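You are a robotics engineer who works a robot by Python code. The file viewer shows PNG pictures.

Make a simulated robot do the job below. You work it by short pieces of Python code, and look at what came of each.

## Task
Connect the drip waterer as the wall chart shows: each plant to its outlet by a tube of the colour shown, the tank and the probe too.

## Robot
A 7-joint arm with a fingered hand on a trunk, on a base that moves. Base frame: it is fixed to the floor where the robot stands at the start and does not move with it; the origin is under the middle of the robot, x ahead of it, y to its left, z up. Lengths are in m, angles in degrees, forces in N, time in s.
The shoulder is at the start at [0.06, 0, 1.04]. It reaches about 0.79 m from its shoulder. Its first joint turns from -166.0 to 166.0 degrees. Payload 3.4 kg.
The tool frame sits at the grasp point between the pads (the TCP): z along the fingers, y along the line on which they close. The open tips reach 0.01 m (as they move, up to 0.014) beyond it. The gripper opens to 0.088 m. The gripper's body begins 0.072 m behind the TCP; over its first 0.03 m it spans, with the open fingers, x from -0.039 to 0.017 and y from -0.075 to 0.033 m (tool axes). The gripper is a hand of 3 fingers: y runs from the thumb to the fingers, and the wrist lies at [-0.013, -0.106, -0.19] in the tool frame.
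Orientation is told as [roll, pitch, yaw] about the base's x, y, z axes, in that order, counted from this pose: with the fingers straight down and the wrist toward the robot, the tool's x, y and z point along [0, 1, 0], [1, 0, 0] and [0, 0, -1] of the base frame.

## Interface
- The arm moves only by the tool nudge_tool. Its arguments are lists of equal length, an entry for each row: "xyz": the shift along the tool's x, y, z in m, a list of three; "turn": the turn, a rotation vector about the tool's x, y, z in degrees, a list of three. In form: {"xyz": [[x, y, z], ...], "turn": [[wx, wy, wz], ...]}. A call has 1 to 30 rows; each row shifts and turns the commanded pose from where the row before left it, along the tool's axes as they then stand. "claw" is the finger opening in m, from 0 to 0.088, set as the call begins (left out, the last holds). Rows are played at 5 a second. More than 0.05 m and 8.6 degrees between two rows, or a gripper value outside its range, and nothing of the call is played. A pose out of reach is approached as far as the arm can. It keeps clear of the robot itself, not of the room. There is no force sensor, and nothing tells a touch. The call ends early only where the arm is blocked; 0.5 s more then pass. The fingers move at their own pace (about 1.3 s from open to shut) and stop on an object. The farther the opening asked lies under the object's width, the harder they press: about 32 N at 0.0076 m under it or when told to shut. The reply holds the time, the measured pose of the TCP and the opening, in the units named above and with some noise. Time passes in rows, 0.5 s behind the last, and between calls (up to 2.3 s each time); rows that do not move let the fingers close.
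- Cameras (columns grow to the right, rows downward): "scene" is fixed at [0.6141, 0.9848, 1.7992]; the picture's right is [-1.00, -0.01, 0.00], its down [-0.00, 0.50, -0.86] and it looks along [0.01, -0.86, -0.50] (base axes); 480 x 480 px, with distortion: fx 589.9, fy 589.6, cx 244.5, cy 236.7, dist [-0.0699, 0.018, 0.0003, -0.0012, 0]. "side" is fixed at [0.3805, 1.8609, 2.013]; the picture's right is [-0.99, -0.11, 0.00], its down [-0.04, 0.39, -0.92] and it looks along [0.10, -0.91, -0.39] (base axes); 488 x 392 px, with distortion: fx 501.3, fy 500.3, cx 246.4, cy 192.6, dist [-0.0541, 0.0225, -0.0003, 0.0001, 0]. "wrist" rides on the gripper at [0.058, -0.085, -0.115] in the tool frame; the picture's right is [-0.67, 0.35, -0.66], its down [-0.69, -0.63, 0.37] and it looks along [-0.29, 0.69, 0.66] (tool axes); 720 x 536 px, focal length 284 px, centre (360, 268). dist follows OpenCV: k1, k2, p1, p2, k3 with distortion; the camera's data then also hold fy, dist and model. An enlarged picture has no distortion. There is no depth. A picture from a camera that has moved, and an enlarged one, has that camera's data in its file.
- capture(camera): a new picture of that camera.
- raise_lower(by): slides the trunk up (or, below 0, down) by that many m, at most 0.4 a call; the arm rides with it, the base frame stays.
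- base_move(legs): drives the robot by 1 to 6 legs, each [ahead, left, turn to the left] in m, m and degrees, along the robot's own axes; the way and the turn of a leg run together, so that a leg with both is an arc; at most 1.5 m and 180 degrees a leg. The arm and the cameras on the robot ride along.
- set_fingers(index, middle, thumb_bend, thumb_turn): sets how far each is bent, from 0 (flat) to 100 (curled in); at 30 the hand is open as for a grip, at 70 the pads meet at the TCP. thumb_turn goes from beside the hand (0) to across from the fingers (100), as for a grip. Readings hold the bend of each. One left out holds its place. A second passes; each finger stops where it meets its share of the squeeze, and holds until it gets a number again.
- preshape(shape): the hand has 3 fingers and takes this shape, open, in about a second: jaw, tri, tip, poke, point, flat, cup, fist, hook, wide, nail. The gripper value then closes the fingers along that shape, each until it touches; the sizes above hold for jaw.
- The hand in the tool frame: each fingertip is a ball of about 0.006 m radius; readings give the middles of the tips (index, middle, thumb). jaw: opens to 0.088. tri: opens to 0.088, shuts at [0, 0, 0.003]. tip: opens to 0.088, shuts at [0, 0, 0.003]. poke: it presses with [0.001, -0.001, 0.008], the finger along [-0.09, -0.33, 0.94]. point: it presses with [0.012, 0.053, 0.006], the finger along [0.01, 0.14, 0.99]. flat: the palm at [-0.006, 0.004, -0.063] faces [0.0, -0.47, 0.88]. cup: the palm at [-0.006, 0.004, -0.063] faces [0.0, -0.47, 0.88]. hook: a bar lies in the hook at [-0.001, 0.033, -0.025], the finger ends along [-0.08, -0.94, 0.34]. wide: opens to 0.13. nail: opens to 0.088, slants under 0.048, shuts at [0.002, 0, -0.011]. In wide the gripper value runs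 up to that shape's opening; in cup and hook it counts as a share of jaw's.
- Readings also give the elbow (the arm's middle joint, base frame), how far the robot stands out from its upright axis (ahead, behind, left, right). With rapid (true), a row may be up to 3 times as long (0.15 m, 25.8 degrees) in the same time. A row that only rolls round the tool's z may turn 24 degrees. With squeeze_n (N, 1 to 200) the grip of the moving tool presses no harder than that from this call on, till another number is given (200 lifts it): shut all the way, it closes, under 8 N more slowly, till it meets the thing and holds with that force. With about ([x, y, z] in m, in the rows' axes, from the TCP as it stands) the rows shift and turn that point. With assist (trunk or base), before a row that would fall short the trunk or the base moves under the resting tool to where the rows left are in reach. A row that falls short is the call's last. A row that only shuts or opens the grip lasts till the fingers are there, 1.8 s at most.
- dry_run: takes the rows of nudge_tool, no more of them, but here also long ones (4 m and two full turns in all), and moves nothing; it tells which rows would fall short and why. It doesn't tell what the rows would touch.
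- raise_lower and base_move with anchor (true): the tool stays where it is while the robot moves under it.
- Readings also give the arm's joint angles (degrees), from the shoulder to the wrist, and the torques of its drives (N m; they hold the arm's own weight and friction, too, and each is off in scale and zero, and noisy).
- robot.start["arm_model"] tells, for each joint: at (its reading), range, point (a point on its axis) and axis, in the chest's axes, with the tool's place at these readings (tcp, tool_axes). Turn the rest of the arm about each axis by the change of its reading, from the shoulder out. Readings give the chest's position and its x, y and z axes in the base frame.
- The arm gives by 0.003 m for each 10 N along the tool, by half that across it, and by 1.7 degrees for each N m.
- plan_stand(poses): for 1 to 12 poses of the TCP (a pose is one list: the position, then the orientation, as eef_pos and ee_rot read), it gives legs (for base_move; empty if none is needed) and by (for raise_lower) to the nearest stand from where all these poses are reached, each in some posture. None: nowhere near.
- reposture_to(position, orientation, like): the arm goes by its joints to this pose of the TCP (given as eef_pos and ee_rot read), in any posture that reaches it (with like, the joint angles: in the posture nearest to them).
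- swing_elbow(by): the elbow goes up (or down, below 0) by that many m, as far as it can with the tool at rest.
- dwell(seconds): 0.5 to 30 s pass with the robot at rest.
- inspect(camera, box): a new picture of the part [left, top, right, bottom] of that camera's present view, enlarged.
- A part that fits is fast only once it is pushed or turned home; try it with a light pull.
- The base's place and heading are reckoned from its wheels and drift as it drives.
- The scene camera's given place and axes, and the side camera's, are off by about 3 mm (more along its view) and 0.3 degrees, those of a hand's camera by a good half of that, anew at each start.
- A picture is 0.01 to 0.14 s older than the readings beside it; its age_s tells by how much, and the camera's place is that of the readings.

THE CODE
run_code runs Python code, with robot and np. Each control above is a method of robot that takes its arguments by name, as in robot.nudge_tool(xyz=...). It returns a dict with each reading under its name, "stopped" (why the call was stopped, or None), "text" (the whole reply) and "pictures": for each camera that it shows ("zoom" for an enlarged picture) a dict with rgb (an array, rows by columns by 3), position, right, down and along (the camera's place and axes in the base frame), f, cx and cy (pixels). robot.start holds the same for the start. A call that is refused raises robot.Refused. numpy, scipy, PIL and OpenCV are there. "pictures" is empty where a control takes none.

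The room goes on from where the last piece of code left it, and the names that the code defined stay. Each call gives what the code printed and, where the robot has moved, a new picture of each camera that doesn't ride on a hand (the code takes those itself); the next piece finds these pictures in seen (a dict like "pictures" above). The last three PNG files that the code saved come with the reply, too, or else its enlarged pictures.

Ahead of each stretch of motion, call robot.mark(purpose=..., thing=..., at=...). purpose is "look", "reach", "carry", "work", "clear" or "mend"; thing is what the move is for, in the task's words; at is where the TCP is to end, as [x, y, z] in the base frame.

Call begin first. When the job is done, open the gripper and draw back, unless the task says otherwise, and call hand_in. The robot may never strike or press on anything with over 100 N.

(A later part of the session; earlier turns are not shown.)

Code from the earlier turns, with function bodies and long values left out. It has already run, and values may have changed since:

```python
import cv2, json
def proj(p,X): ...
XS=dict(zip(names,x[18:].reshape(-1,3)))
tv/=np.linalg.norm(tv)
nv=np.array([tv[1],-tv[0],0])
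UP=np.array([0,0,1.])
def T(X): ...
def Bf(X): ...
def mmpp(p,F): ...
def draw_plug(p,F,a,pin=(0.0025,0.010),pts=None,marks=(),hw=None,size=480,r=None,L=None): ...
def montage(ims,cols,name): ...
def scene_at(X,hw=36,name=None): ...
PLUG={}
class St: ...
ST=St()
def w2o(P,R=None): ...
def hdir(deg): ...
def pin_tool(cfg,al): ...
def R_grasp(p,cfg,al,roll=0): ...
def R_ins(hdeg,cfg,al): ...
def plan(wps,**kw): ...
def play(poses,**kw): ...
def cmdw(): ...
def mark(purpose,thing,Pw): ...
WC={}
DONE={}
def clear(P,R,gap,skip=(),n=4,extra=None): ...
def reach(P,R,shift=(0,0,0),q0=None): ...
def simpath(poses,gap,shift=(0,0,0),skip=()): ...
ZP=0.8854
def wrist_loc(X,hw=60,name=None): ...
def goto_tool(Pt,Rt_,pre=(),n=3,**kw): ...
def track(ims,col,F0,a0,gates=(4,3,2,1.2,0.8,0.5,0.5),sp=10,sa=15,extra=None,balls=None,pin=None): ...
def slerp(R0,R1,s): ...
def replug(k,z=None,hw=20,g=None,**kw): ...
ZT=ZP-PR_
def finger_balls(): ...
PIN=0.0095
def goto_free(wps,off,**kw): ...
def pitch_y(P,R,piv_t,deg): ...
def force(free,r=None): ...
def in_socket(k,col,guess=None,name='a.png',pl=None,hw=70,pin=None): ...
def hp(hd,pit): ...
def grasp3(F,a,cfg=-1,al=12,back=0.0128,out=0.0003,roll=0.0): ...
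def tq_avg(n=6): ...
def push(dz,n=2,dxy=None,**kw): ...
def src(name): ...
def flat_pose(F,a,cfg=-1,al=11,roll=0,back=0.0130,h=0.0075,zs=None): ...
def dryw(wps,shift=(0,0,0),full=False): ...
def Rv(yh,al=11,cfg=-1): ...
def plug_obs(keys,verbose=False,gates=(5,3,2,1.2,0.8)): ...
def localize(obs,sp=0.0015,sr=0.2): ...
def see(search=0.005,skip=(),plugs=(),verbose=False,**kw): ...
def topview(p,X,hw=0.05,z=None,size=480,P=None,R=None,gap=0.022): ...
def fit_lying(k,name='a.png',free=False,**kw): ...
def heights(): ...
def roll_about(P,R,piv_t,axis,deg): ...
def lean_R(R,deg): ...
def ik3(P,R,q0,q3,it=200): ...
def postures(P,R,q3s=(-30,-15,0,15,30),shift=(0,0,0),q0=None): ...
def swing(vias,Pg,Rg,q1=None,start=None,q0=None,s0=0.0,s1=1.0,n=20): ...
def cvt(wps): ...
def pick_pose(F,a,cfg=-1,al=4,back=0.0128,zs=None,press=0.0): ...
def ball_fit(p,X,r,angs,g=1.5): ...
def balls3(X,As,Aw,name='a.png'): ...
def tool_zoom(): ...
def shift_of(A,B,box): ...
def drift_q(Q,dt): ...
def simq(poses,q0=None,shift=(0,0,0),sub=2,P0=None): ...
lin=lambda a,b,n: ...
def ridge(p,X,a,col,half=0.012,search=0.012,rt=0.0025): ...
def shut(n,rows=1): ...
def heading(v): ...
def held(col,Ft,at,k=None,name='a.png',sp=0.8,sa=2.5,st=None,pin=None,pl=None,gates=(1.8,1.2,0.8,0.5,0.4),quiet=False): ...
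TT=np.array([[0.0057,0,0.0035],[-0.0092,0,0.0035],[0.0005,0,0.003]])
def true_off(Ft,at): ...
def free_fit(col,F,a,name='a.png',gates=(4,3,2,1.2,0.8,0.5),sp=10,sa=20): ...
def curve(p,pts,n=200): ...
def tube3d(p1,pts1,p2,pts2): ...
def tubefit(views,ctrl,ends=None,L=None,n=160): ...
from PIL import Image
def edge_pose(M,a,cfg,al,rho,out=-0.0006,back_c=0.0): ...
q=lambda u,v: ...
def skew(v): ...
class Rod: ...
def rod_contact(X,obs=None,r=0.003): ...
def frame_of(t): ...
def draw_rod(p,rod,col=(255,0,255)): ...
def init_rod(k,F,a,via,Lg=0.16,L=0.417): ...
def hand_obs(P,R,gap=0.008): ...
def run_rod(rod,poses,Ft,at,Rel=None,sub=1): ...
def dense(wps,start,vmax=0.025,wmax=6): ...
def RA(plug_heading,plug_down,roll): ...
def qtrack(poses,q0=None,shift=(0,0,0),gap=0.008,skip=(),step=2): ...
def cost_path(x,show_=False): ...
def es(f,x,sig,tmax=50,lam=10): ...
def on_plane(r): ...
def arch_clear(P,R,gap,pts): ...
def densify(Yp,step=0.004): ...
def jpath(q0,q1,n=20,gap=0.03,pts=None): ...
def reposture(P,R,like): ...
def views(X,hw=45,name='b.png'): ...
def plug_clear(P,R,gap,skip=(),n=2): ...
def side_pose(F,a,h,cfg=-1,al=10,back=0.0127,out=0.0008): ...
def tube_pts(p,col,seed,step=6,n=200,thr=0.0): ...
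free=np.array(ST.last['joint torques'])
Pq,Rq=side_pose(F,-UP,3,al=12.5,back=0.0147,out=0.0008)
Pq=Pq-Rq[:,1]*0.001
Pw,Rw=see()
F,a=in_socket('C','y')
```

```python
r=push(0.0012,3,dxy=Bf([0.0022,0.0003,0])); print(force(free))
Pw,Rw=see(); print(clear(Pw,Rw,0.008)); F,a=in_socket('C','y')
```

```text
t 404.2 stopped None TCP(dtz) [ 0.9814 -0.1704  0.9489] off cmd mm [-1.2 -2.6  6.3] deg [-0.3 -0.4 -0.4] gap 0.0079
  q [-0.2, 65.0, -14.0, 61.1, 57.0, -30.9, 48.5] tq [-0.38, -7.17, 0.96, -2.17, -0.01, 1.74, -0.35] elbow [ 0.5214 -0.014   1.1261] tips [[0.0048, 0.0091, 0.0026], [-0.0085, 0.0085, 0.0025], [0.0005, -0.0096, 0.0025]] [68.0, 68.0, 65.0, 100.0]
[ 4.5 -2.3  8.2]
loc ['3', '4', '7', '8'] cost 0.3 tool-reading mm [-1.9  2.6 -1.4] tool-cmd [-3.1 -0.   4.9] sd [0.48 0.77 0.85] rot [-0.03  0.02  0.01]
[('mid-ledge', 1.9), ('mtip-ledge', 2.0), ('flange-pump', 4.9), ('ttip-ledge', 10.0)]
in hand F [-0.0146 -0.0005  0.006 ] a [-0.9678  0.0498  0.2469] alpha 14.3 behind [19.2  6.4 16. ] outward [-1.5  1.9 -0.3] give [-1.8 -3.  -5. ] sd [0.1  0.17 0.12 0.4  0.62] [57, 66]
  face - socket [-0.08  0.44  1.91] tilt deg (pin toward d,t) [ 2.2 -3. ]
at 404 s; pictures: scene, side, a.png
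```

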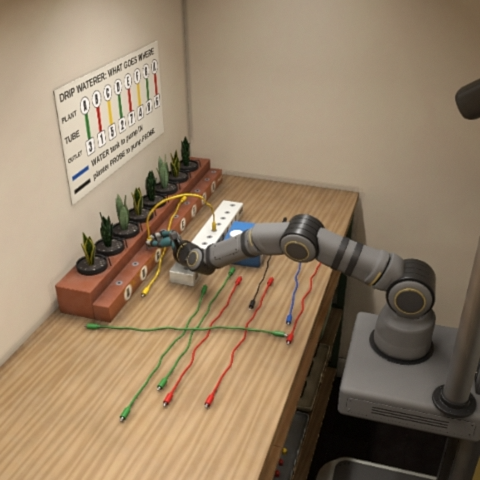

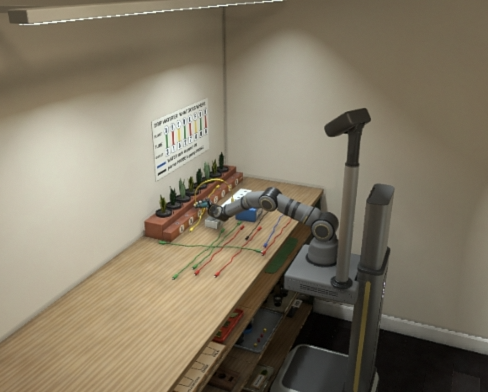

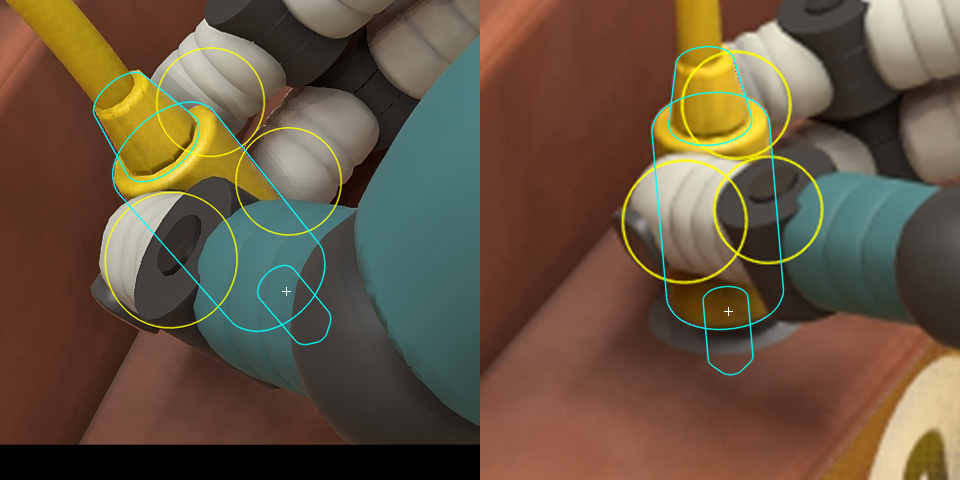

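```python
ims=[]
for k in ('C','5','B'):
    p=scene_at(XS[k]+UP*0.004,7); im=np.asarray(p['rgb']).copy(); th=np.linspace(0,2*np.pi,60)
    for rr_,z_,c in ((0.0088,0,(0,255,255)),(0.0065,0,(255,0,255))):
        U=proj(p,XS[k]+UP*z_+rr_*(np.cos(th)[:,None]*nv+np.sin(th)[:,None]*tv))
        for u in U: cv2.circle(im,(int(round(u[0])),int(round(u[1]))),1,c,-1)
    u=proj(p,XS[k]); s_=mmpp(p,XS[k]); hw=int(18/s_); ims.append(np.asarray(Image.fromarray(im).crop((int(u[0]-hw),int(u[1]-1.3*hw),int(u[0]+hw),int(u[1]+0.7*hw))).resize((480,480),Image.LANCZOS)))
montage(ims,3,'b.png'); print({k:np.round(T(XS[k]),4).tolist() for k in 'ABCD5'})
```

```text
{'A': [0.9827, 0.0206, 0.93], 'B': [0.9825, -0.0734, 0.93], 'C': [0.9824, -0.1676, 0.93], 'D': [0.9822, -0.2618, 0.93], '5': [0.8449, -0.3231, 0.9198]}
at 404 s; pictures: b.png
```

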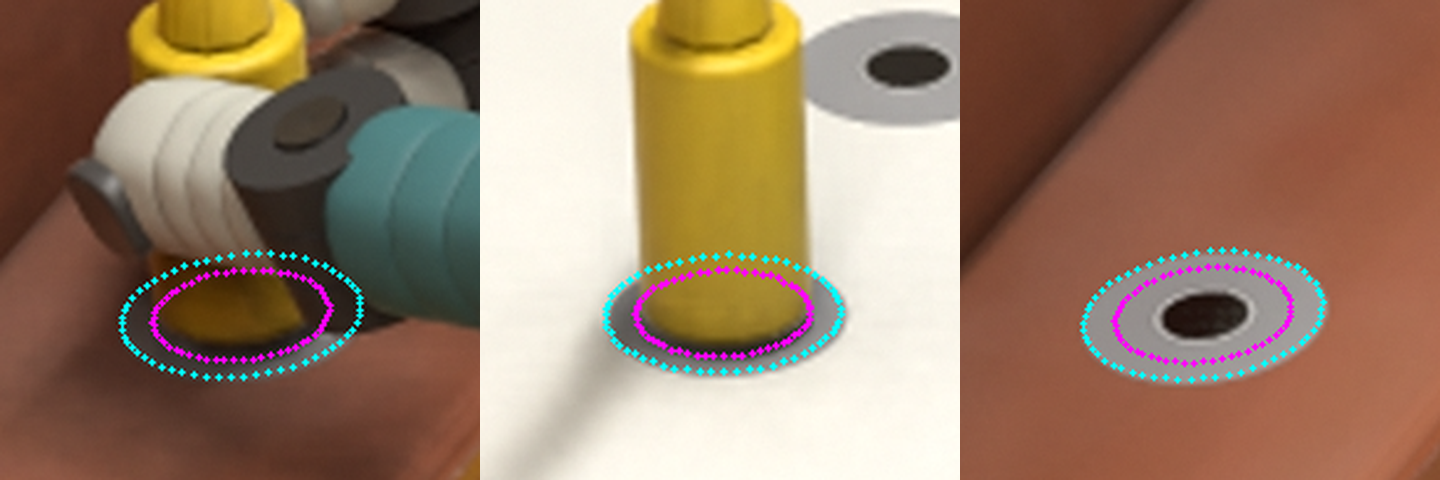

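```python
def seat(k,col,name=None,pin=None):
    X=XS[k]; sz=scene_at(X+0.014*UP,10); F,a=X+UP*0.001,-UP.copy(); Pw,Rw=WC['tool']; C,Rr=finger_balls()
    ex=lambda F,a:np.r_[((F+(X[2]-0.003-F[2])/a[2]*a-X)[:2])/0.0003,np.degrees(a@tv)/0.7]
    F,a,u=track([sz],col,F,a,gates=(3,2,1.2,0.8,0.5),sp=5,sa=6,extra=ex,balls=(Pw+C@Rw.T,Rr),pin=pin)
    print(k,'face - socket',np.round(T(F-X)*1000,2),'tilt',np.round(np.degrees(T(a)[:2]),1),WC['ne'],np.round(WC['sd'],2))
    return draw_plug(sz,F,a,pts=u[0],hw=26/mmpp(sz,F),pin=pin or (0.0025,PIN))
montage([seat('C','y'),seat('5','y')],2,'b.png')
```

```text
C face - socket [-0.07 -0.01  1.24] tilt [ 0.6 -0.3] [66] [0.09 0.36 0.24 0.52 0.58]
5 face - socket [ 0.01 -0.01 -0.4 ] tilt [0.3 0.1] [120] [0.06 0.35 0.22 0.58 0.5 ]
at 404 s; pictures: b.png
```

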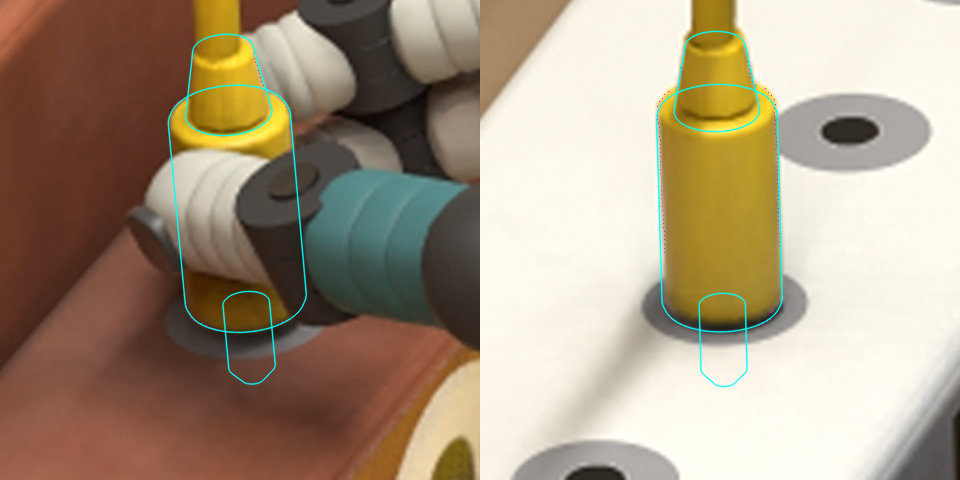

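```python
r=push(-0.0095,3,dxy=Bf([-0.001,-0.001,0])); print(force(free))
Pw,Rw=see(); montage([seat('C','y')],1,'b.png')
```

```text
t 405.5 stopped None TCP(dtz) [ 0.9802 -0.1699  0.9501] off cmd mm [-1.5 -1.2 -2. ] deg [ 0.1  0.2 -0.2] gap 0.0077
  q [-0.2, 64.0, -14.0, 61.9, 57.3, -30.2, 47.9] tq [0.58, -16.17, -1.6, -9.76, -0.27, -1.71, 0.16] elbow [ 0.5187 -0.0104  1.1268] tips [[0.0048, 0.0091, 0.0026], [-0.0085, 0.0085, 0.0025], [0.0006, -0.0095, 0.0019]] [68.0, 68.0, 65.0, 100.0]
[-4.8  1.5 -3.9]
loc ['3', '4', 'E', '7', 'PR'] cost 0.5 tool-reading mm [-0.5  1.7 -1.4] tool-cmd [-1.9  0.5 -3.4] sd [0.19 0.28 0.32] rot [-0.1  -0.07  0.04]
C face - socket [-0.04 -0.02  0.94] tilt [-0.3 -0.3] [64] [0.09 0.36 0.23 0.53 0.58]
at 406 s; pictures: scene, side, b.png
```

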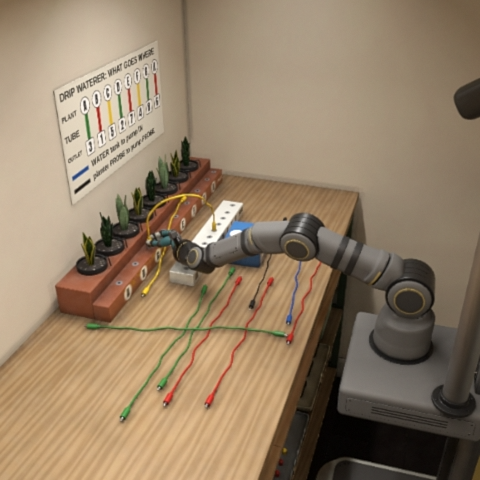

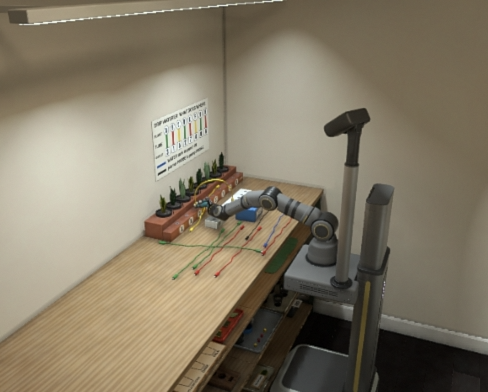

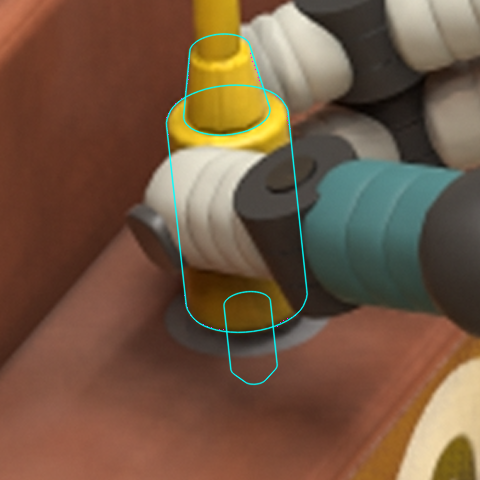

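```python
DONE['C']='y'
s1=scene_at(Bf([0.985,-0.42,0.935]),26); s2=scene_at(Bf([0.93,-0.03,0.89]),30); w1=wrist_loc(Bf([0.985,-0.42,0.935]),70)
montage([np.asarray(s1['rgb']),np.asarray(s2['rgb']),np.asarray(w1['rgb'])[28:508,120:600]],3,'b.png')
print(src('replug'),src('fit_lying'),src('flat_from'),sep='\n')
```

```text
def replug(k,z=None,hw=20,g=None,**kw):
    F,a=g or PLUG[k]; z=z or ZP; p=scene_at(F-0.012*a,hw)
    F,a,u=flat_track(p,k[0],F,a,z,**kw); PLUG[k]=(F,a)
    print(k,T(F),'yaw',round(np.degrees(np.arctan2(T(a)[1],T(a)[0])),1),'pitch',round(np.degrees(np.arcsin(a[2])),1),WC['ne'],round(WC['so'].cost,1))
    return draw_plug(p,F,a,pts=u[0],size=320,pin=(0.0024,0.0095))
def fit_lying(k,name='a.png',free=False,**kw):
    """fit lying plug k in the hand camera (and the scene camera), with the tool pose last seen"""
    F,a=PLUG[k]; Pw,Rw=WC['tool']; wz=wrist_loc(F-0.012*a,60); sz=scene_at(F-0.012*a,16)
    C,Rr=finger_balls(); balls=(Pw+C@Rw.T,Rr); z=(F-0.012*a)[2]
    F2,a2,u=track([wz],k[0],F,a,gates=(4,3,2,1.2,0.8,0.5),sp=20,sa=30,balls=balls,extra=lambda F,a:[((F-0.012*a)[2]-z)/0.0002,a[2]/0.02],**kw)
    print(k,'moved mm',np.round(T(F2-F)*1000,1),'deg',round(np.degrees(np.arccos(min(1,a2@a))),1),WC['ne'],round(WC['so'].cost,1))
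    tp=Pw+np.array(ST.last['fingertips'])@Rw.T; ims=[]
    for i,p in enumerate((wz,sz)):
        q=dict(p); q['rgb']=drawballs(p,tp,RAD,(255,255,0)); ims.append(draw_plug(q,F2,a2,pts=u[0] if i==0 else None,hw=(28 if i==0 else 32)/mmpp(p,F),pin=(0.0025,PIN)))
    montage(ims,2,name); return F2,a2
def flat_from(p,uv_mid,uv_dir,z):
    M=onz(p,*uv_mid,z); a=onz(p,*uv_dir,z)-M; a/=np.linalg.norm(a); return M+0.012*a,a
at 406 s; pictures: b.png
```

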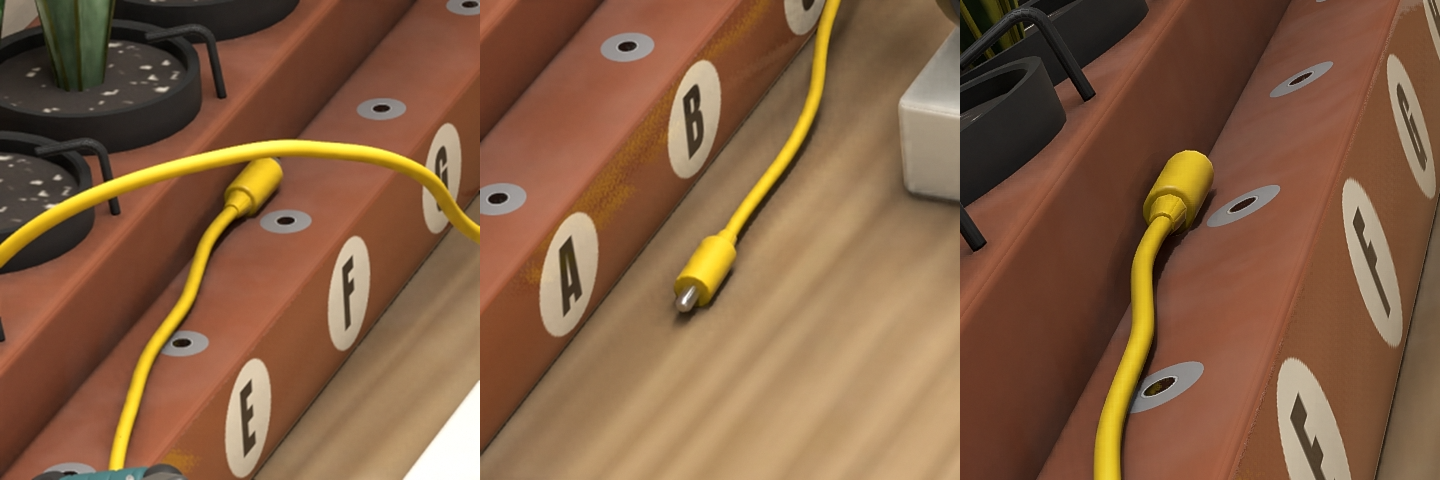

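```python
for k in ('y1a','y1b'): PLUG.pop(k,None)
def ins_pose(k,h,cfg,pitch,back=0.0137,dz=0.0003):
    R=R_ins(h,cfg,pitch); return XS[k]+UP*(dz+back)-R@np.array([-0.002,-0.001,0.0045]),R
def worst(k,h,cfg,pitch,done=None,tb=0.0):
    global DONE
    old=dict(DONE)
    if done is not None: DONE.update({x:'x' for x in done})
    P,R=ins_pose(k,h,cfg,pitch); c=[x for x in clear(P,R,0.012,n=12) if not(x[0].split('-')[0] in('mtip','mid','itip','index','ttip','thumb') and x[0].split('-')[1] in(('ledge',) if k in 'ABCDEFGH' or k=='PP' else ('tank',) if k=='T' else ('pump',)))]
    DONE.clear(); DONE.update(old); W=T(P+R@np.array([-0.013,-0.106,-0.19])); dist=np.linalg.norm(W-[0.272,tb,1.04])
    return c[0],plug_clear(P,R,0.012,n=1)[0],round(dist,3)
for k,cfg,done in (('4',1,[]),('3',1,['4'])):
    for h in (-110,-100,-90,-80,-70):
        print(k,h,[(p,worst(k,h,cfg,p,done)[:2]) for p in (7,10,13)],worst(k,h,cfg,10,done)[2])
```

```text
4 -110 [(7, (('cam-table', -6.0), ('cam-g1b', 25.6))), (10, (('cam-pump', -2.9), ('cam-g1b', 24.9))), (13, (('cam-pump', -1.1), ('cam-g1b', 25.5)))] 0.547
4 -100 [(7, (('cam-table', -6.0), ('cam-g2b', 25.1))), (10, (('cam-table', 1.0), ('cam-g2b', 27.7))), (13, (('cam-table', 8.2), ('cam-g2b', 30.9)))] 0.513
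4 -90 [(7, (('cam-table', -6.0), ('cam-g2b', -1.8))), (10, (('cam-table', 1.0), ('cam-g2b', 1.8))), (13, (('cam-table', 8.2), ('cam-g2b', 6.8)))] 0.481
4 -80 [(7, (('cam-table', -6.0), ('cam-g2b', -10.8))), (10, (('cam-table', 1.0), ('cam-g2b', -7.4))), (13, (('cam-table', 8.2), ('cam-g2b', -1.7)))] 0.456
4 -70 [(7, (('flange-tank', -6.7), ('cam-g2b', 7.6))), (10, (('flange-tank', -6.1), ('cam-g2b', 9.4))), (13, (('flange-tank', -4.5), ('cam-g2b', 12.7)))] 0.438
3 -110 [(7, (('cam-table', -6.0), ('cam-g1b', -3.6))), (10, (('cam-pump', -3.3), ('cam-g1b', -1.1))), (13, (('cam-pump', -1.6), ('cam-g1b', 3.4)))] 0.544
3 -100 [(7, (('cam-table', -6.0), ('cam-g1b', -5.3))), (10, (('cam-table', 1.0), ('cam-g1b', -4.7))), (13, (('cam-table', 8.2), ('cam-g1b', -1.0)))] 0.508
3 -90 [(7, (('cam-table', -6.0), ('cam-g1b', 21.6))), (10, (('cam-table', 1.0), ('cam-g1b', 21.2))), (13, (('cam-table', 8.2), ('cam-g1b', 22.3)))] 0.476
3 -80 [(7, (('cam-table', -6.0), ('cam-r1b', 0.1))), (10, (('cam-table', 1.0), ('cam-r1b', 1.7))), (13, (('cam-table', 8.2), ('cam-r1b', 5.4)))] 0.448
3 -70 [(7, (('cam-table', -6.0), ('cam-r1b', -16.8))), (10, (('cam-table', 1.0), ('cam-r1b', -12.0))), (13, (('thumb-tank', 7.5), ('cam-r1b', -5.1)))] 0.427
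at 406 s; pictures: none, as the robot has not moved
```

```python
Pw,Rw=see(); replug('y2a'); F,a=PLUG['y2a']
p=scene_at(Bf([0.95,-0.02,0.90]),16); im=np.asarray(p['rgb']).copy()
for t_ in np.arange(-0.08,0.05,0.006):
    for z_ in (ZT,0.93):
        u=proj(p,Bf([0.9605,t_,z_])); cv2.circle(im,(int(u[0]),int(u[1])),1,(0,255,255),-1)
Image.fromarray(im).resize((960,960),Image.LANCZOS).save('a.png')
Rk=R_grasp(hdir(90),1,0); Mk=F-0.0125*a
Pk=Bf([0.9485,T(Mk)[1],ZT+0.0095])-Rk@np.array([-0.002,0.0497,0.003]); print(T(Pk),clear(Pk,Rk,0.088,n=5),plug_clear(Pk,Rk,0.088),reach(Pk,Rk))
Ph=Pk+UP*0.065-nv*0.006
Pr=Pw-hdir(3)*0.05+UP*0.02; Pr2=Bf([0.89,-0.14,1.0])
ps=plan(cvt([(Pr,Rw,2),(Pr2,Rw)])); sp_=simpath(ps,0.028); print(sp_)
qs=postures(Ph,Rk,q3s=(0,-15),q0=[0,50,0,50,0,60,-15]); print(np.round(qs[:2]))
for o in jpath(sp_[2],qs[0],10,gap=0.088): print(o)
```

```text
loc ['3', '4', 'E', '7', 'PR'] cost 0.5 tool-reading mm [-0.5  1.7 -1.4] tool-cmd [-1.9  0.4 -3.4] sd [0.19 0.28 0.32] rot [-0.1  -0.07  0.04]
y2a [ 0.9306 -0.0051  0.8853] yaw 93.3 pitch -0.4 [113] 5.5
[ 0.8988 -0.0155  0.8914] [('mid-ledge', 1.7), ('mtip-table', 3.5), ('mtip-ledge', 5.3), ('itip-ledge', 7.2), ('index-ledge', 10.6)] [('itip-y2a', 3.8), ('ttip-g1b', 67.3)] (np.float64(0.522), [21, 56, 33, 64, -41, 32, 19], 0.0)
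(5, [('ttip-plugC', 6.5), ('ttip-tubeC', 9.0), ('itip-plugC', 9.6), ('mtip-plugC', 10.2), ('mtip-ledge', 21.8)], [-6, 38, -15, 98, 46, -39, 59], 0.0)
[[  3.  45.   0.  62.   3.  36.  -5.]
 [ -6.  46. -15.  62.  19.  37. -13.]]
([0.89, -0.15, 1.01], ('palm-tank', 62.9), None)
([0.91, -0.12, 1.0], ('itip-tubeC', 48.9), None)
([0.93, -0.09, 0.99], ('mtip-tubeC', 39.8), None)
([0.93, -0.06, 0.98], ('itip-pots', 36.1), None)
([0.94, -0.04, 0.97], ('itip-pots', 27.5), None)
([0.93, -0.02, 0.96], ('itip-pots', 24.8), None)
([0.93, -0.01, 0.96], ('mtip-ledge', 26.0), None)
([0.92, -0.01, 0.96], ('mtip-ledge', 21.7), None)
([0.91, -0.01, 0.95], ('mtip-ledge', 19.4), None)
([0.89, -0.02, 0.96], ('mtip-ledge', 23.1), None)
at 406 s; pictures: a.png
```

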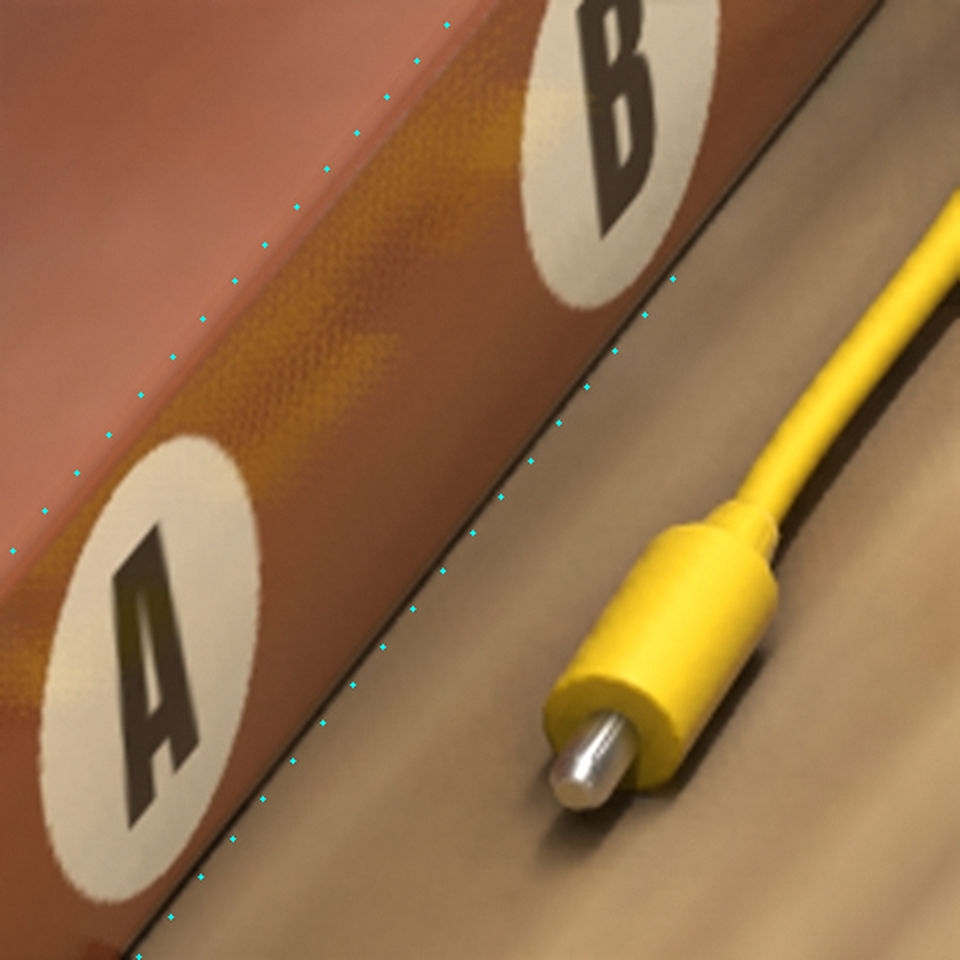

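```python
Ph=Pk+UP*0.055-nv*0.004
q_r=sp_[2]; q1=[3,47,0,62,3,36,-5]
w2=swing([(0.5,Bf([0.90,-0.04,0.985]))],Ph,Rk,q1=q1,start=(Pr2,Rw),q0=q_r,n=10)
Pc,Rc=cmdw(); base=[(Pc-hdir(3)*0.05+UP*0.018,Rc,2)]
off=Bf([-0.0015,0.0005,-0.001])
wps=base+[(Pr2-off,Rc)]+[(w[0]-off,w[1],0.2) for w in w2]
ps=plan(wps,vmax=0.035,wmax=7); print(simpath(ps,0.028)); print(simpath(ps[5:],0.088)[1])
Q=simq(ps); print(np.round(Q[::4]).astype(int))
```

```text
(21, [('ttip-plugC', 6.9), ('ttip-tubeC', 9.6), ('itip-plugC', 9.8), ('mtip-plugC', 10.6), ('mtip-ledge', 23.0)], [14, 48, 21, 61, -21, 36, 8], 0.0)
[('mtip-ledge', 13.9), ('itip-ledge', 15.3), ('mid-ledge', 19.3), ('index-ledge', 24.1), ('itip-pots', 54.8)]
[[  0  64 -14  62  56 -30  49]
 [ -1  60 -14  68  53 -32  53]
 [ -3  47 -14  88  44 -37  60]
 [ -6  37 -14  99  42 -36  58]
 [ -5  34 -14  99  32 -27  55]
 [ -3  33 -13  98  21 -19  52]
 [  0  32  -8  94  10 -10  48]
 [  6  33   0  89   0  -1  43]
 [ 14  36  10  83  -8   9  33]
 [ 16  40  16  76 -12  19  22]
 [ 15  44  18  68 -16  29  13]
 [ 13  48  19  61 -19  36   7]]
at 406 s; pictures: none, as the robot has not moved
```

```python
mark('clear','yellow tube at plant C',Pr2)
Pc,Rc=cmdw()
r=play(plan([(Pc-UP*0.002,Rc,2.5),(Pc-hdir(3)*0.045+UP*0.012,Rc,2)]),claw=0.028,squeeze_n=12)
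mark('reach','second yellow tube',Pk)
ps=plan([(Pr2-off,Rc)]+[(w[0]-off,w[1],0.2) for w in w2],vmax=0.035,wmax=7); sp_=simpath(ps,0.088); print(sp_)
r=play(ps,claw=0.088)
Pw,Rw=see(search=0.007); print('tool-target',np.round(T(Pw-Ph)*1000,1))
PLUG['y2a']=fit_lying('y2a'); montage([seat('C','y')],1,'b.png')
```

```text
t 408.3 stopped None TCP(dtz) [ 0.9359 -0.1699  0.965 ] off cmd mm [-0.8  1.1  0.9] deg [-0.1 -0.1 -0.2] gap 0.0277
  q [-2.3, 52.7, -15.6, 80.9, 46.0, -34.5, 60.1] tq [-0.08, -12.05, -0.98, -6.13, -0.2, -0.9, 0.05] elbow [ 0.4985 -0.0031  1.1749] tips [[0.0043, 0.0201, 0.0034], [-0.009, 0.0196, 0.0035], [-0.0003, -0.0205, 0.0016]] [58.0, 58.0, 58.0, 100.0]
(19, [('mtip-ledge', 13.9), ('itip-ledge', 15.3), ('mid-ledge', 19.3), ('index-ledge', 24.1), ('flange-pump', 35.4)], [15, 48, 22, 61, -21, 37, 8], 0.0)
t 413.1 stopped None TCP(dtz) [ 0.8957 -0.0171  0.9475] off cmd mm [-0.6 -1.1  0.1] deg [ 0.  -0.   0.1] gap 0.0869
  q [13.1, 47.9, 18.6, 60.5, -17.7, 36.8, 5.6] tq [-0.11, -12.07, 1.59, -7.38, -0.01, -0.39, 0.1] elbow [ 0.4802 -0.0425  1.1943] tips [[0.0046, 0.048, 0.0026], [-0.0087, 0.0497, 0.0029], [0.0003, -0.0494, 0.0008]] [31.0, 30.0, 33.0, 98.0]
loc ['IN', 'A'] cost 0.7 tool-reading mm [-0.4  1.1 -0.6] tool-cmd [-1.   0.1 -0.5] sd [0.28 0.22 0.21] rot [ 0.01 -0.01  0.03]
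tool-target [ 0.5 -0.4  0.5]
y2a moved mm [0.3 0.2 0.2] deg 0.1 [153] 4.0
C face - socket [ 0.09 -0.05  0.99] tilt [-2.3 -0. ] [87] [0.08 0.36 0.28 0.6  0.6 ]
at 413 s; pictures: scene, side, a.png, b.png
```

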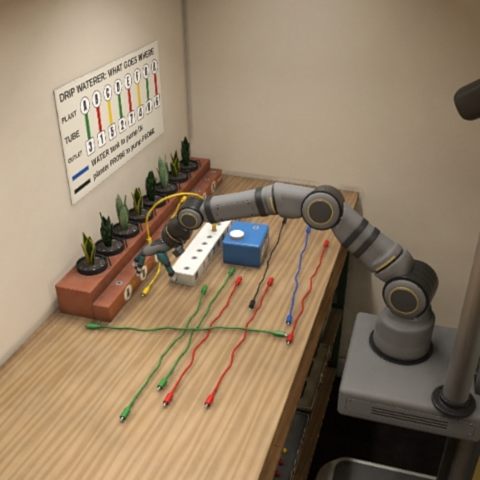

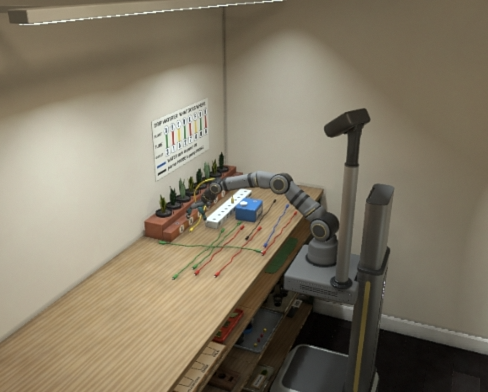

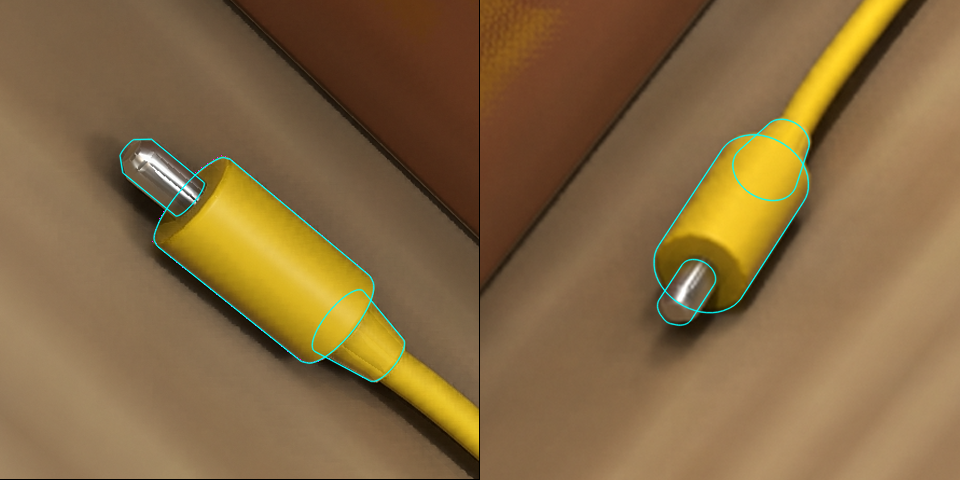

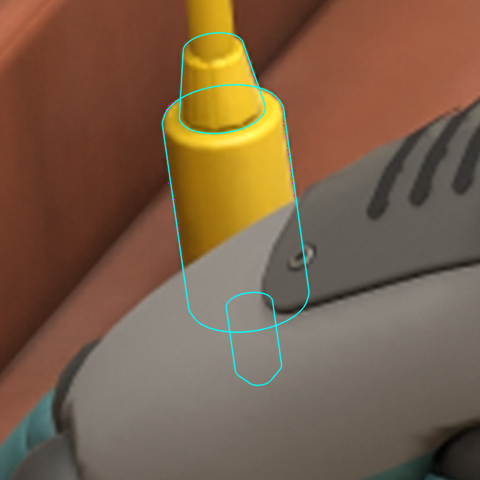

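```python
F,a=PLUG['y2a']; Mk=F-0.0135*a
Pk=Bf([0.948,T(Mk)[1],ZT+0.0100])-Rk@np.array([-0.002,0.049,0.003]); print(clear(Pk,Rk,0.088,n=3),plug_clear(Pk,Rk,0.088))
r=goto_tool(Pk,Rk,pre=[(Pk+UP*0.03-nv*0.001,Rk,2)],n=3)
Pw,Rw=see(); print('tool-target',np.round(T(Pw-Pk)*1000,1),heights())
PLUG['y2a']=fit_lying('y2a')
```

```text
[('mid-ledge', 1.5), ('mtip-table', 4.0), ('mtip-ledge', 5.1)] [('itip-y2a', 3.7), ('ttip-g1b', 67.0)]
t 415.3 stopped None TCP(dtz) [ 0.8997 -0.0166  0.8941] off cmd mm [-0.3 -0.2  1.7] deg [0.1 0.1 0.2] gap 0.0869
  q [12.0, 52.7, 16.6, 62.1, -18.6, 30.2, 6.7] tq [-0.18, -11.78, 1.39, -6.72, -0.07, -0.61, 0.1] elbow [ 0.4933 -0.0413  1.1749] tips [[0.0046, 0.048, 0.0026], [-0.0087, 0.0497, 0.0029], [0.0003, -0.0494, 0.0008]] [31.0, 30.0, 33.0, 98.0]
loc ['A'] cost 0.4 tool-reading mm [-1.4  1.2 -0.6] tool-cmd [-1.7  0.9  1.1] sd [1.25 0.65 0.67] rot [-0.01 -0.    0.03]
tool-target [-0.7  0.9  1.6] [12.  11.7 13.9]
y2a moved mm [-0.3  0.2  0.1] deg 1.2 [142] 7.6
at 415 s; pictures: scene, side, a.png
```

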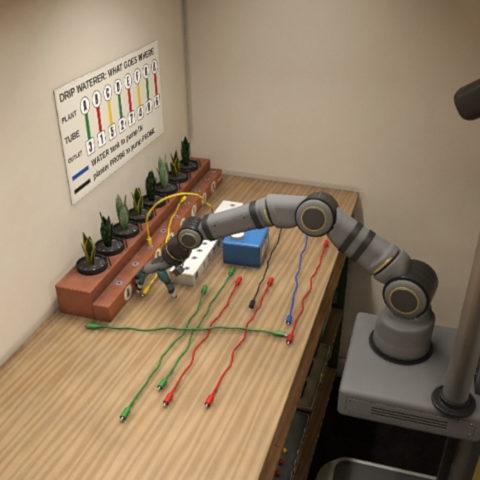

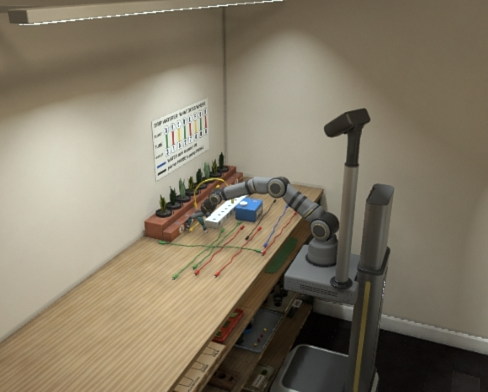

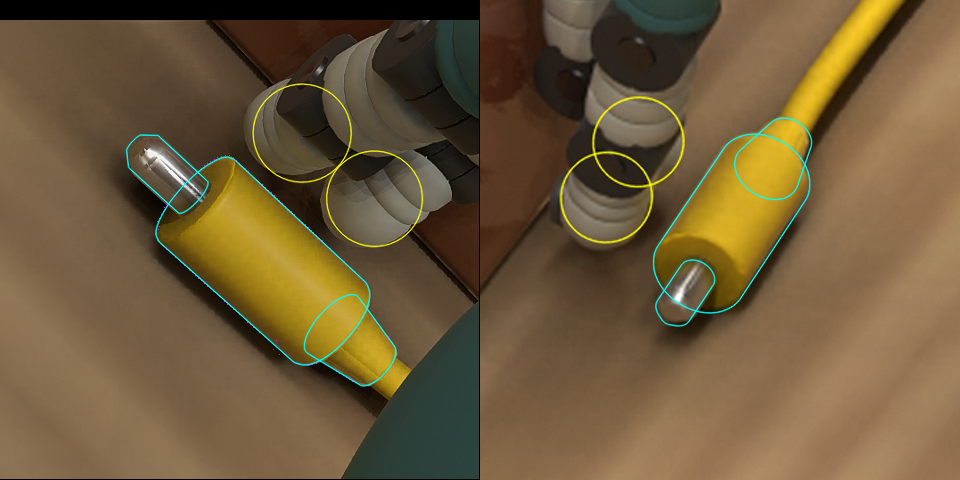

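```python
Pc,Rc=cmdw()
r=play(plan([(Pc+Bf([-0.002,-0.001,-0.0018]),Rc,1)])+[w2o(Pc+Bf([-0.002,-0.001,-0.0018]),Rc)]*3,claw=0.022,squeeze_n=7)
Pw,Rw=see(); print(heights())
F,a=PLUG['y2a']; PLUG['y2a']=(Bf([0.9005,-0.006,ZP]),hdir(100)); PLUG['y2a']=fit_lying('y2a'); print(T(PLUG['y2a'][0]),heading(PLUG['y2a'][1]))
```

```text
t 418.0 stopped None TCP(dtz) [ 0.8987 -0.0179  0.8906] off cmd mm [ 0.7 -0.5 -0. ] deg [0.1 0.1 0.2] gap 0.0206
  q [12.3, 52.4, 16.6, 63.0, -18.6, 29.5, 6.7] tq [0.29, -12.09, 1.55, -6.83, 0.0, -0.45, 0.06] elbow [ 0.4951 -0.0436  1.1751] tips [[0.0051, 0.0169, 0.0022], [-0.009, 0.0167, 0.0035], [0.0004, -0.0176, 0.003]] [60.0, 60.0, 61.0, 100.0]
loc ['A'] cost 0.6 tool-reading mm [-1.3  1.2  0.2] tool-cmd [-0.6  0.7  0.2] sd [1.26 0.64 0.66] rot [-0.02  0.01  0.04]
[9.7 8.4 8.9]
y2a moved mm [-2.5 -4.6 -0.1] deg 4.0 [86] 2.9
[ 0.898  -0.0106  0.8853] 103.99950292672618
at 418 s; pictures: scene, side, a.png
```

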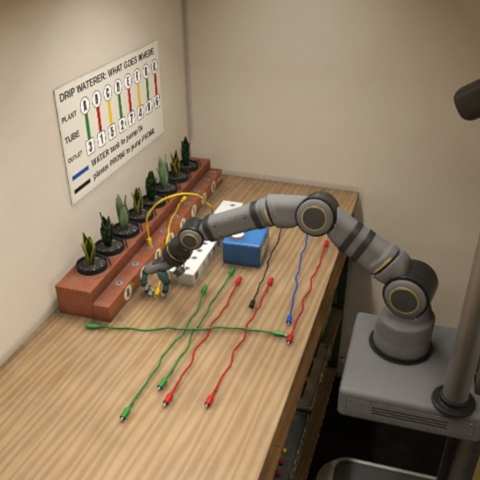

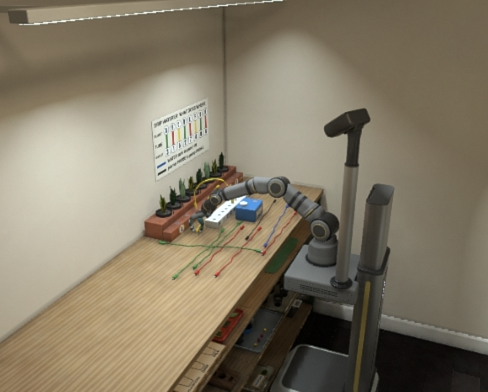

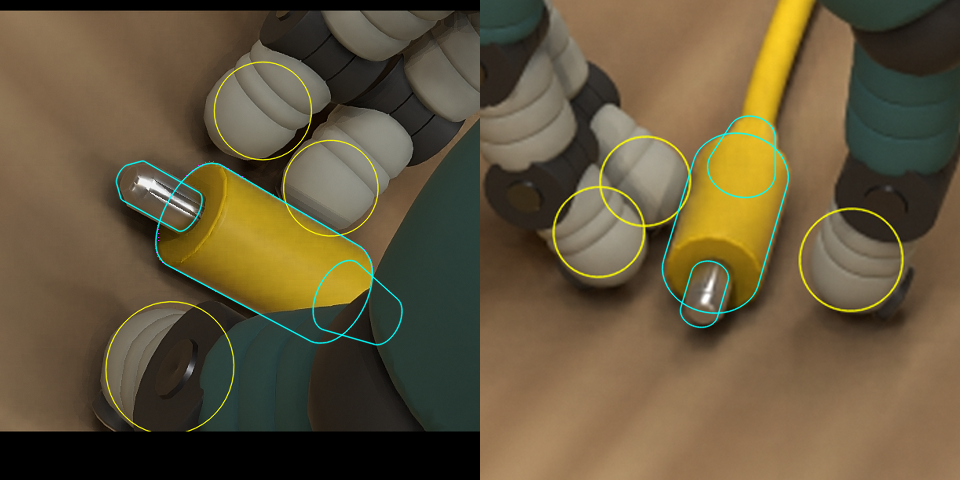

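```python
F,a=PLUG['y2a']; free=np.array(ST.last['joint torques'])
Pq,Rq=pick_pose(F,hdir(101),1,3,back=0.0133,press=-0.0003); print(np.round(T(Pq-Pw)*1000,1),clear(Pq,Rq,0.022,n=3))
r=goto_tool(Pq,Rq,pre=[((Pq+Pw)/2+UP*0.0008,slerp(Rw,Rq,0.6),1)],n=1.5); print(force(free))
shut(7); shut(14)
Pw,Rw=see(); print(heights())
Ft,at=held('y',np.array([0.0113,-0.0005,0.0058]),pin_tool(1,3),st=2,sp=2,sa=5,gates=(3,2,1.2,0.8,0.5,0.4)); true_off(Ft,at); print(heights())
```

```text
[ 2.8 -5.2 -0.3] [('mtip-table', 1.6), ('mid-table', 7.0), ('mid-ledge', 11.1)]
t 419.3 stopped None TCP(dtz) [ 0.9009 -0.023   0.8906] off cmd mm [ 0.1 -0.4  0.3] deg [0.  0.1 0.1] gap 0.0206
  q [21.4, 57.9, 29.2, 57.4, -14.8, 33.9, -12.9] tq [0.46, -11.88, 2.62, -6.91, 0.14, -0.37, 0.02] elbow [ 0.4984 -0.0742  1.1546] tips [[0.0051, 0.0169, 0.0022], [-0.009, 0.0167, 0.0035], [0.0004, -0.0176, 0.003]] [60.0, 60.0, 61.0, 100.0]
[-0.1 -0.6 -0.1]
t 420.6 stopped None TCP(dtz) [ 0.9008 -0.0227  0.8904] off cmd mm [ 0.  -0.1  0.1] deg [ 0.  -0.   0.1] gap 0.0093
  q [21.4, 57.9, 29.3, 57.5, -14.8, 33.9, -12.9] tq [0.23, -12.33, 2.52, -6.72, 0.07, -0.49, 0.05] elbow [ 0.4984 -0.0742  1.1546] tips [[0.005, 0.01, 0.0032], [-0.0094, 0.0107, 0.0025], [-0.0003, -0.0098, 0.0015]] [66.0, 65.0, 66.0, 100.0]
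t 421.3 stopped None TCP(dtz) [ 0.9009 -0.0226  0.8905] off cmd mm [ 0.1 -0.1  0.2] deg [ 0.  -0.   0.1] gap 0.0082
  q [21.4, 57.9, 29.3, 57.5, -14.8, 33.9, -12.9] tq [0.14, -12.39, 2.56, -6.63, 0.07, -0.46, 0.05] elbow [ 0.4984 -0.0742  1.1546] tips [[0.0058, 0.0098, 0.0029], [-0.0094, 0.0107, 0.0025], [-0.0003, -0.0098, 0.0015]] [67.0, 66.0, 67.0, 100.0]
loc ['A'] cost 0.9 tool-reading mm [-0.9  0.4 -0.2] tool-cmd [-0.8  0.3 -0. ] sd [1.33 0.49 0.65] rot [-0.02  0.    0.05]
[8.8 8.4 9.9]
in hand F [ 0.0118 -0.001   0.0045] a [ 0.9959 -0.0353  0.0837] alpha 4.8 behind [ 6.5 21.7 12. ] outward [1.1 0.3 2. ] give [-1.8 -1.5 -3.9] sd [0.59 0.34 0.83 1.92 2.56] [54, 55]
  cost 1.1 scene shift mm [-0.1 -0.  -0.2] tool-cmd [-0.9  0.3 -0.3]
  F [ 0.8966 -0.0107  0.8861] heading 102.9 pitch -1.9
  nominal tips: behind [ 6.1 21.  11.3] outward [ 0.5 -0.7  0.6]
[8.6 8.2 9.6]
at 421 s; pictures: scene, side, a.png
```

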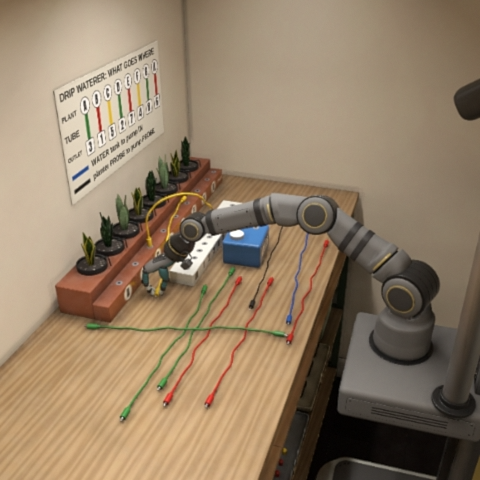

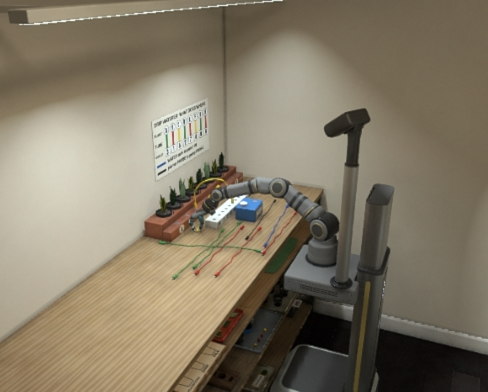

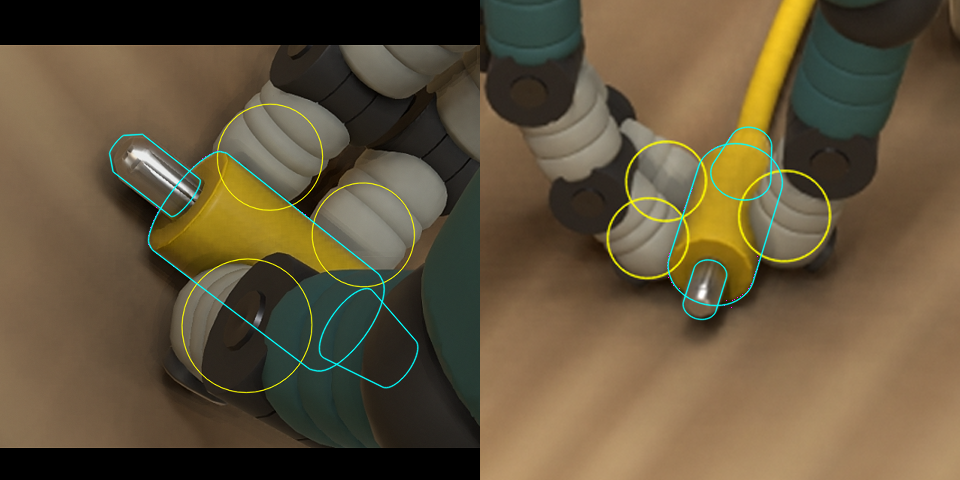

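```python
def w_pose(Ft,at,Cc,hd,down,al,cfg,s_c=0.031):
    """hand pose that has the plug at angle al when its collar (s_c behind the face) lies on the edge point Cc; also the press direction"""
    af=hp(hd,down); o=-UP-(-UP@af)*af; o/=np.linalg.norm(o); b=(Ft-TT)@(at*[1,0,1]); fr=0 if cfg>0 else 1
    sp=(b[fr]+b[2])/2; piv=Ft-sp*at; PV=Cc-0.0032*o+(s_c-sp)*af
    _,R=edge_pose(PV,af,cfg,al,1e-6); return PV-R@piv,R,o
Ft=np.array([0.0118,-0.0007,0.0048]); at=np.array([0.998,-0.02,0.06]); at/=np.linalg.norm(at)
Pf,Rf,o_=w_pose(Ft,at,Bf([0.852,-0.0805,0.920]),95,22,10,1); print(T(Pf),clear(Pf,Rf,0.008),reach(Pf,Rf))
Pw,Rw=WC['tool']
wps=[(Pw+UP*0.012,Rw,2),(Bf([0.875,-0.035,0.93]),slerp(Rw,Rf,0.6)),(Pf-0.016*o_+tv*0.003,Rf),(Pf-0.0065*o_,Rf,2)]
ps=plan(cvt(wps),vmax=0.025,wmax=5); sp_=simpath(ps,0.008); print(sp_)
if sp_[3]<0.002 and sp_[1][0][1]>1:
    mark('carry','second yellow tube to outlet 4',XS['4']+UP*0.014)
    r=play(ps); free=np.array(r['joint torques'])
    Pw,Rw=see(); print('tool-target',np.round(T(Pw-wps[-1][0])*1000,1))
    Ft,at=held('y',Ft,at,st=2.0,sp=1.2,sa=4,gates=(3,2,1.2,0.8,0.5,0.4)); true_off(Ft,at)
```

```text
[ 0.8508 -0.0608  0.9195] [('mtip-pump', 4.6), ('mid-pump', 5.9), ('ttip-pump', 10.8), ('thumb-pump', 12.7)] (np.float64(0.477), [14, 38, 12, 82, -25, 24, 4], 0.0)
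(9, [('mtip-table', 4.0), ('mtip-pump', 7.4), ('mid-table', 8.9), ('mid-pump', 10.5), ('mid-ledge', 13.0)], [14, 37, 13, 82, -26, 25, 4], 0.0)
t 423.6 stopped None TCP(dtz) [ 0.8516 -0.0579  0.9268] off cmd mm [0.1 0.7 1. ] deg [0.1 0.1 0.1] gap 0.008
  q [14.9, 37.7, 14.8, 81.2, -27.4, 25.4, 5.5] tq [0.39, -10.45, 1.29, -7.19, -0.08, -0.43, 0.01] elbow [ 0.4512 -0.0427  1.2307] tips [[0.0058, 0.0098, 0.0029], [-0.0094, 0.0107, 0.0025], [-0.0003, -0.0098, 0.0015]] [67.0, 66.0, 67.0, 100.0]
loc ['IN', '1', 'A', '2', '3', 'D'] cost 1.8 tool-reading mm [-1.1  0.5 -0.3] tool-cmd [-1.   1.3  0.7] sd [0.13 0.16 0.14] rot [ 0.03 -0.05  0.12]
tool-target [-0.1  1.   1. ]
in hand F [ 0.0117 -0.0007  0.0051] a [ 0.992  -0.0127  0.1257] alpha 7.2 behind [ 6.3 21.4 12.3] outward [ 1.5 -0.   2.1] give [-1.9 -1.3 -3.8] sd [0.44 0.53 0.64 1.99 2.11] [53, 59]
  cost 2.4 scene shift mm [-0.1 -0.3 -0.2] tool-cmd [-1.1  1.   0.6]
  F [ 0.8488 -0.0474  0.9189] heading 95.7 pitch -19.1
  nominal tips: behind [ 6.2 21.  11.4] outward [ 0.9 -1.   0.7]
at 424 s; pictures: scene, side, a.png
```

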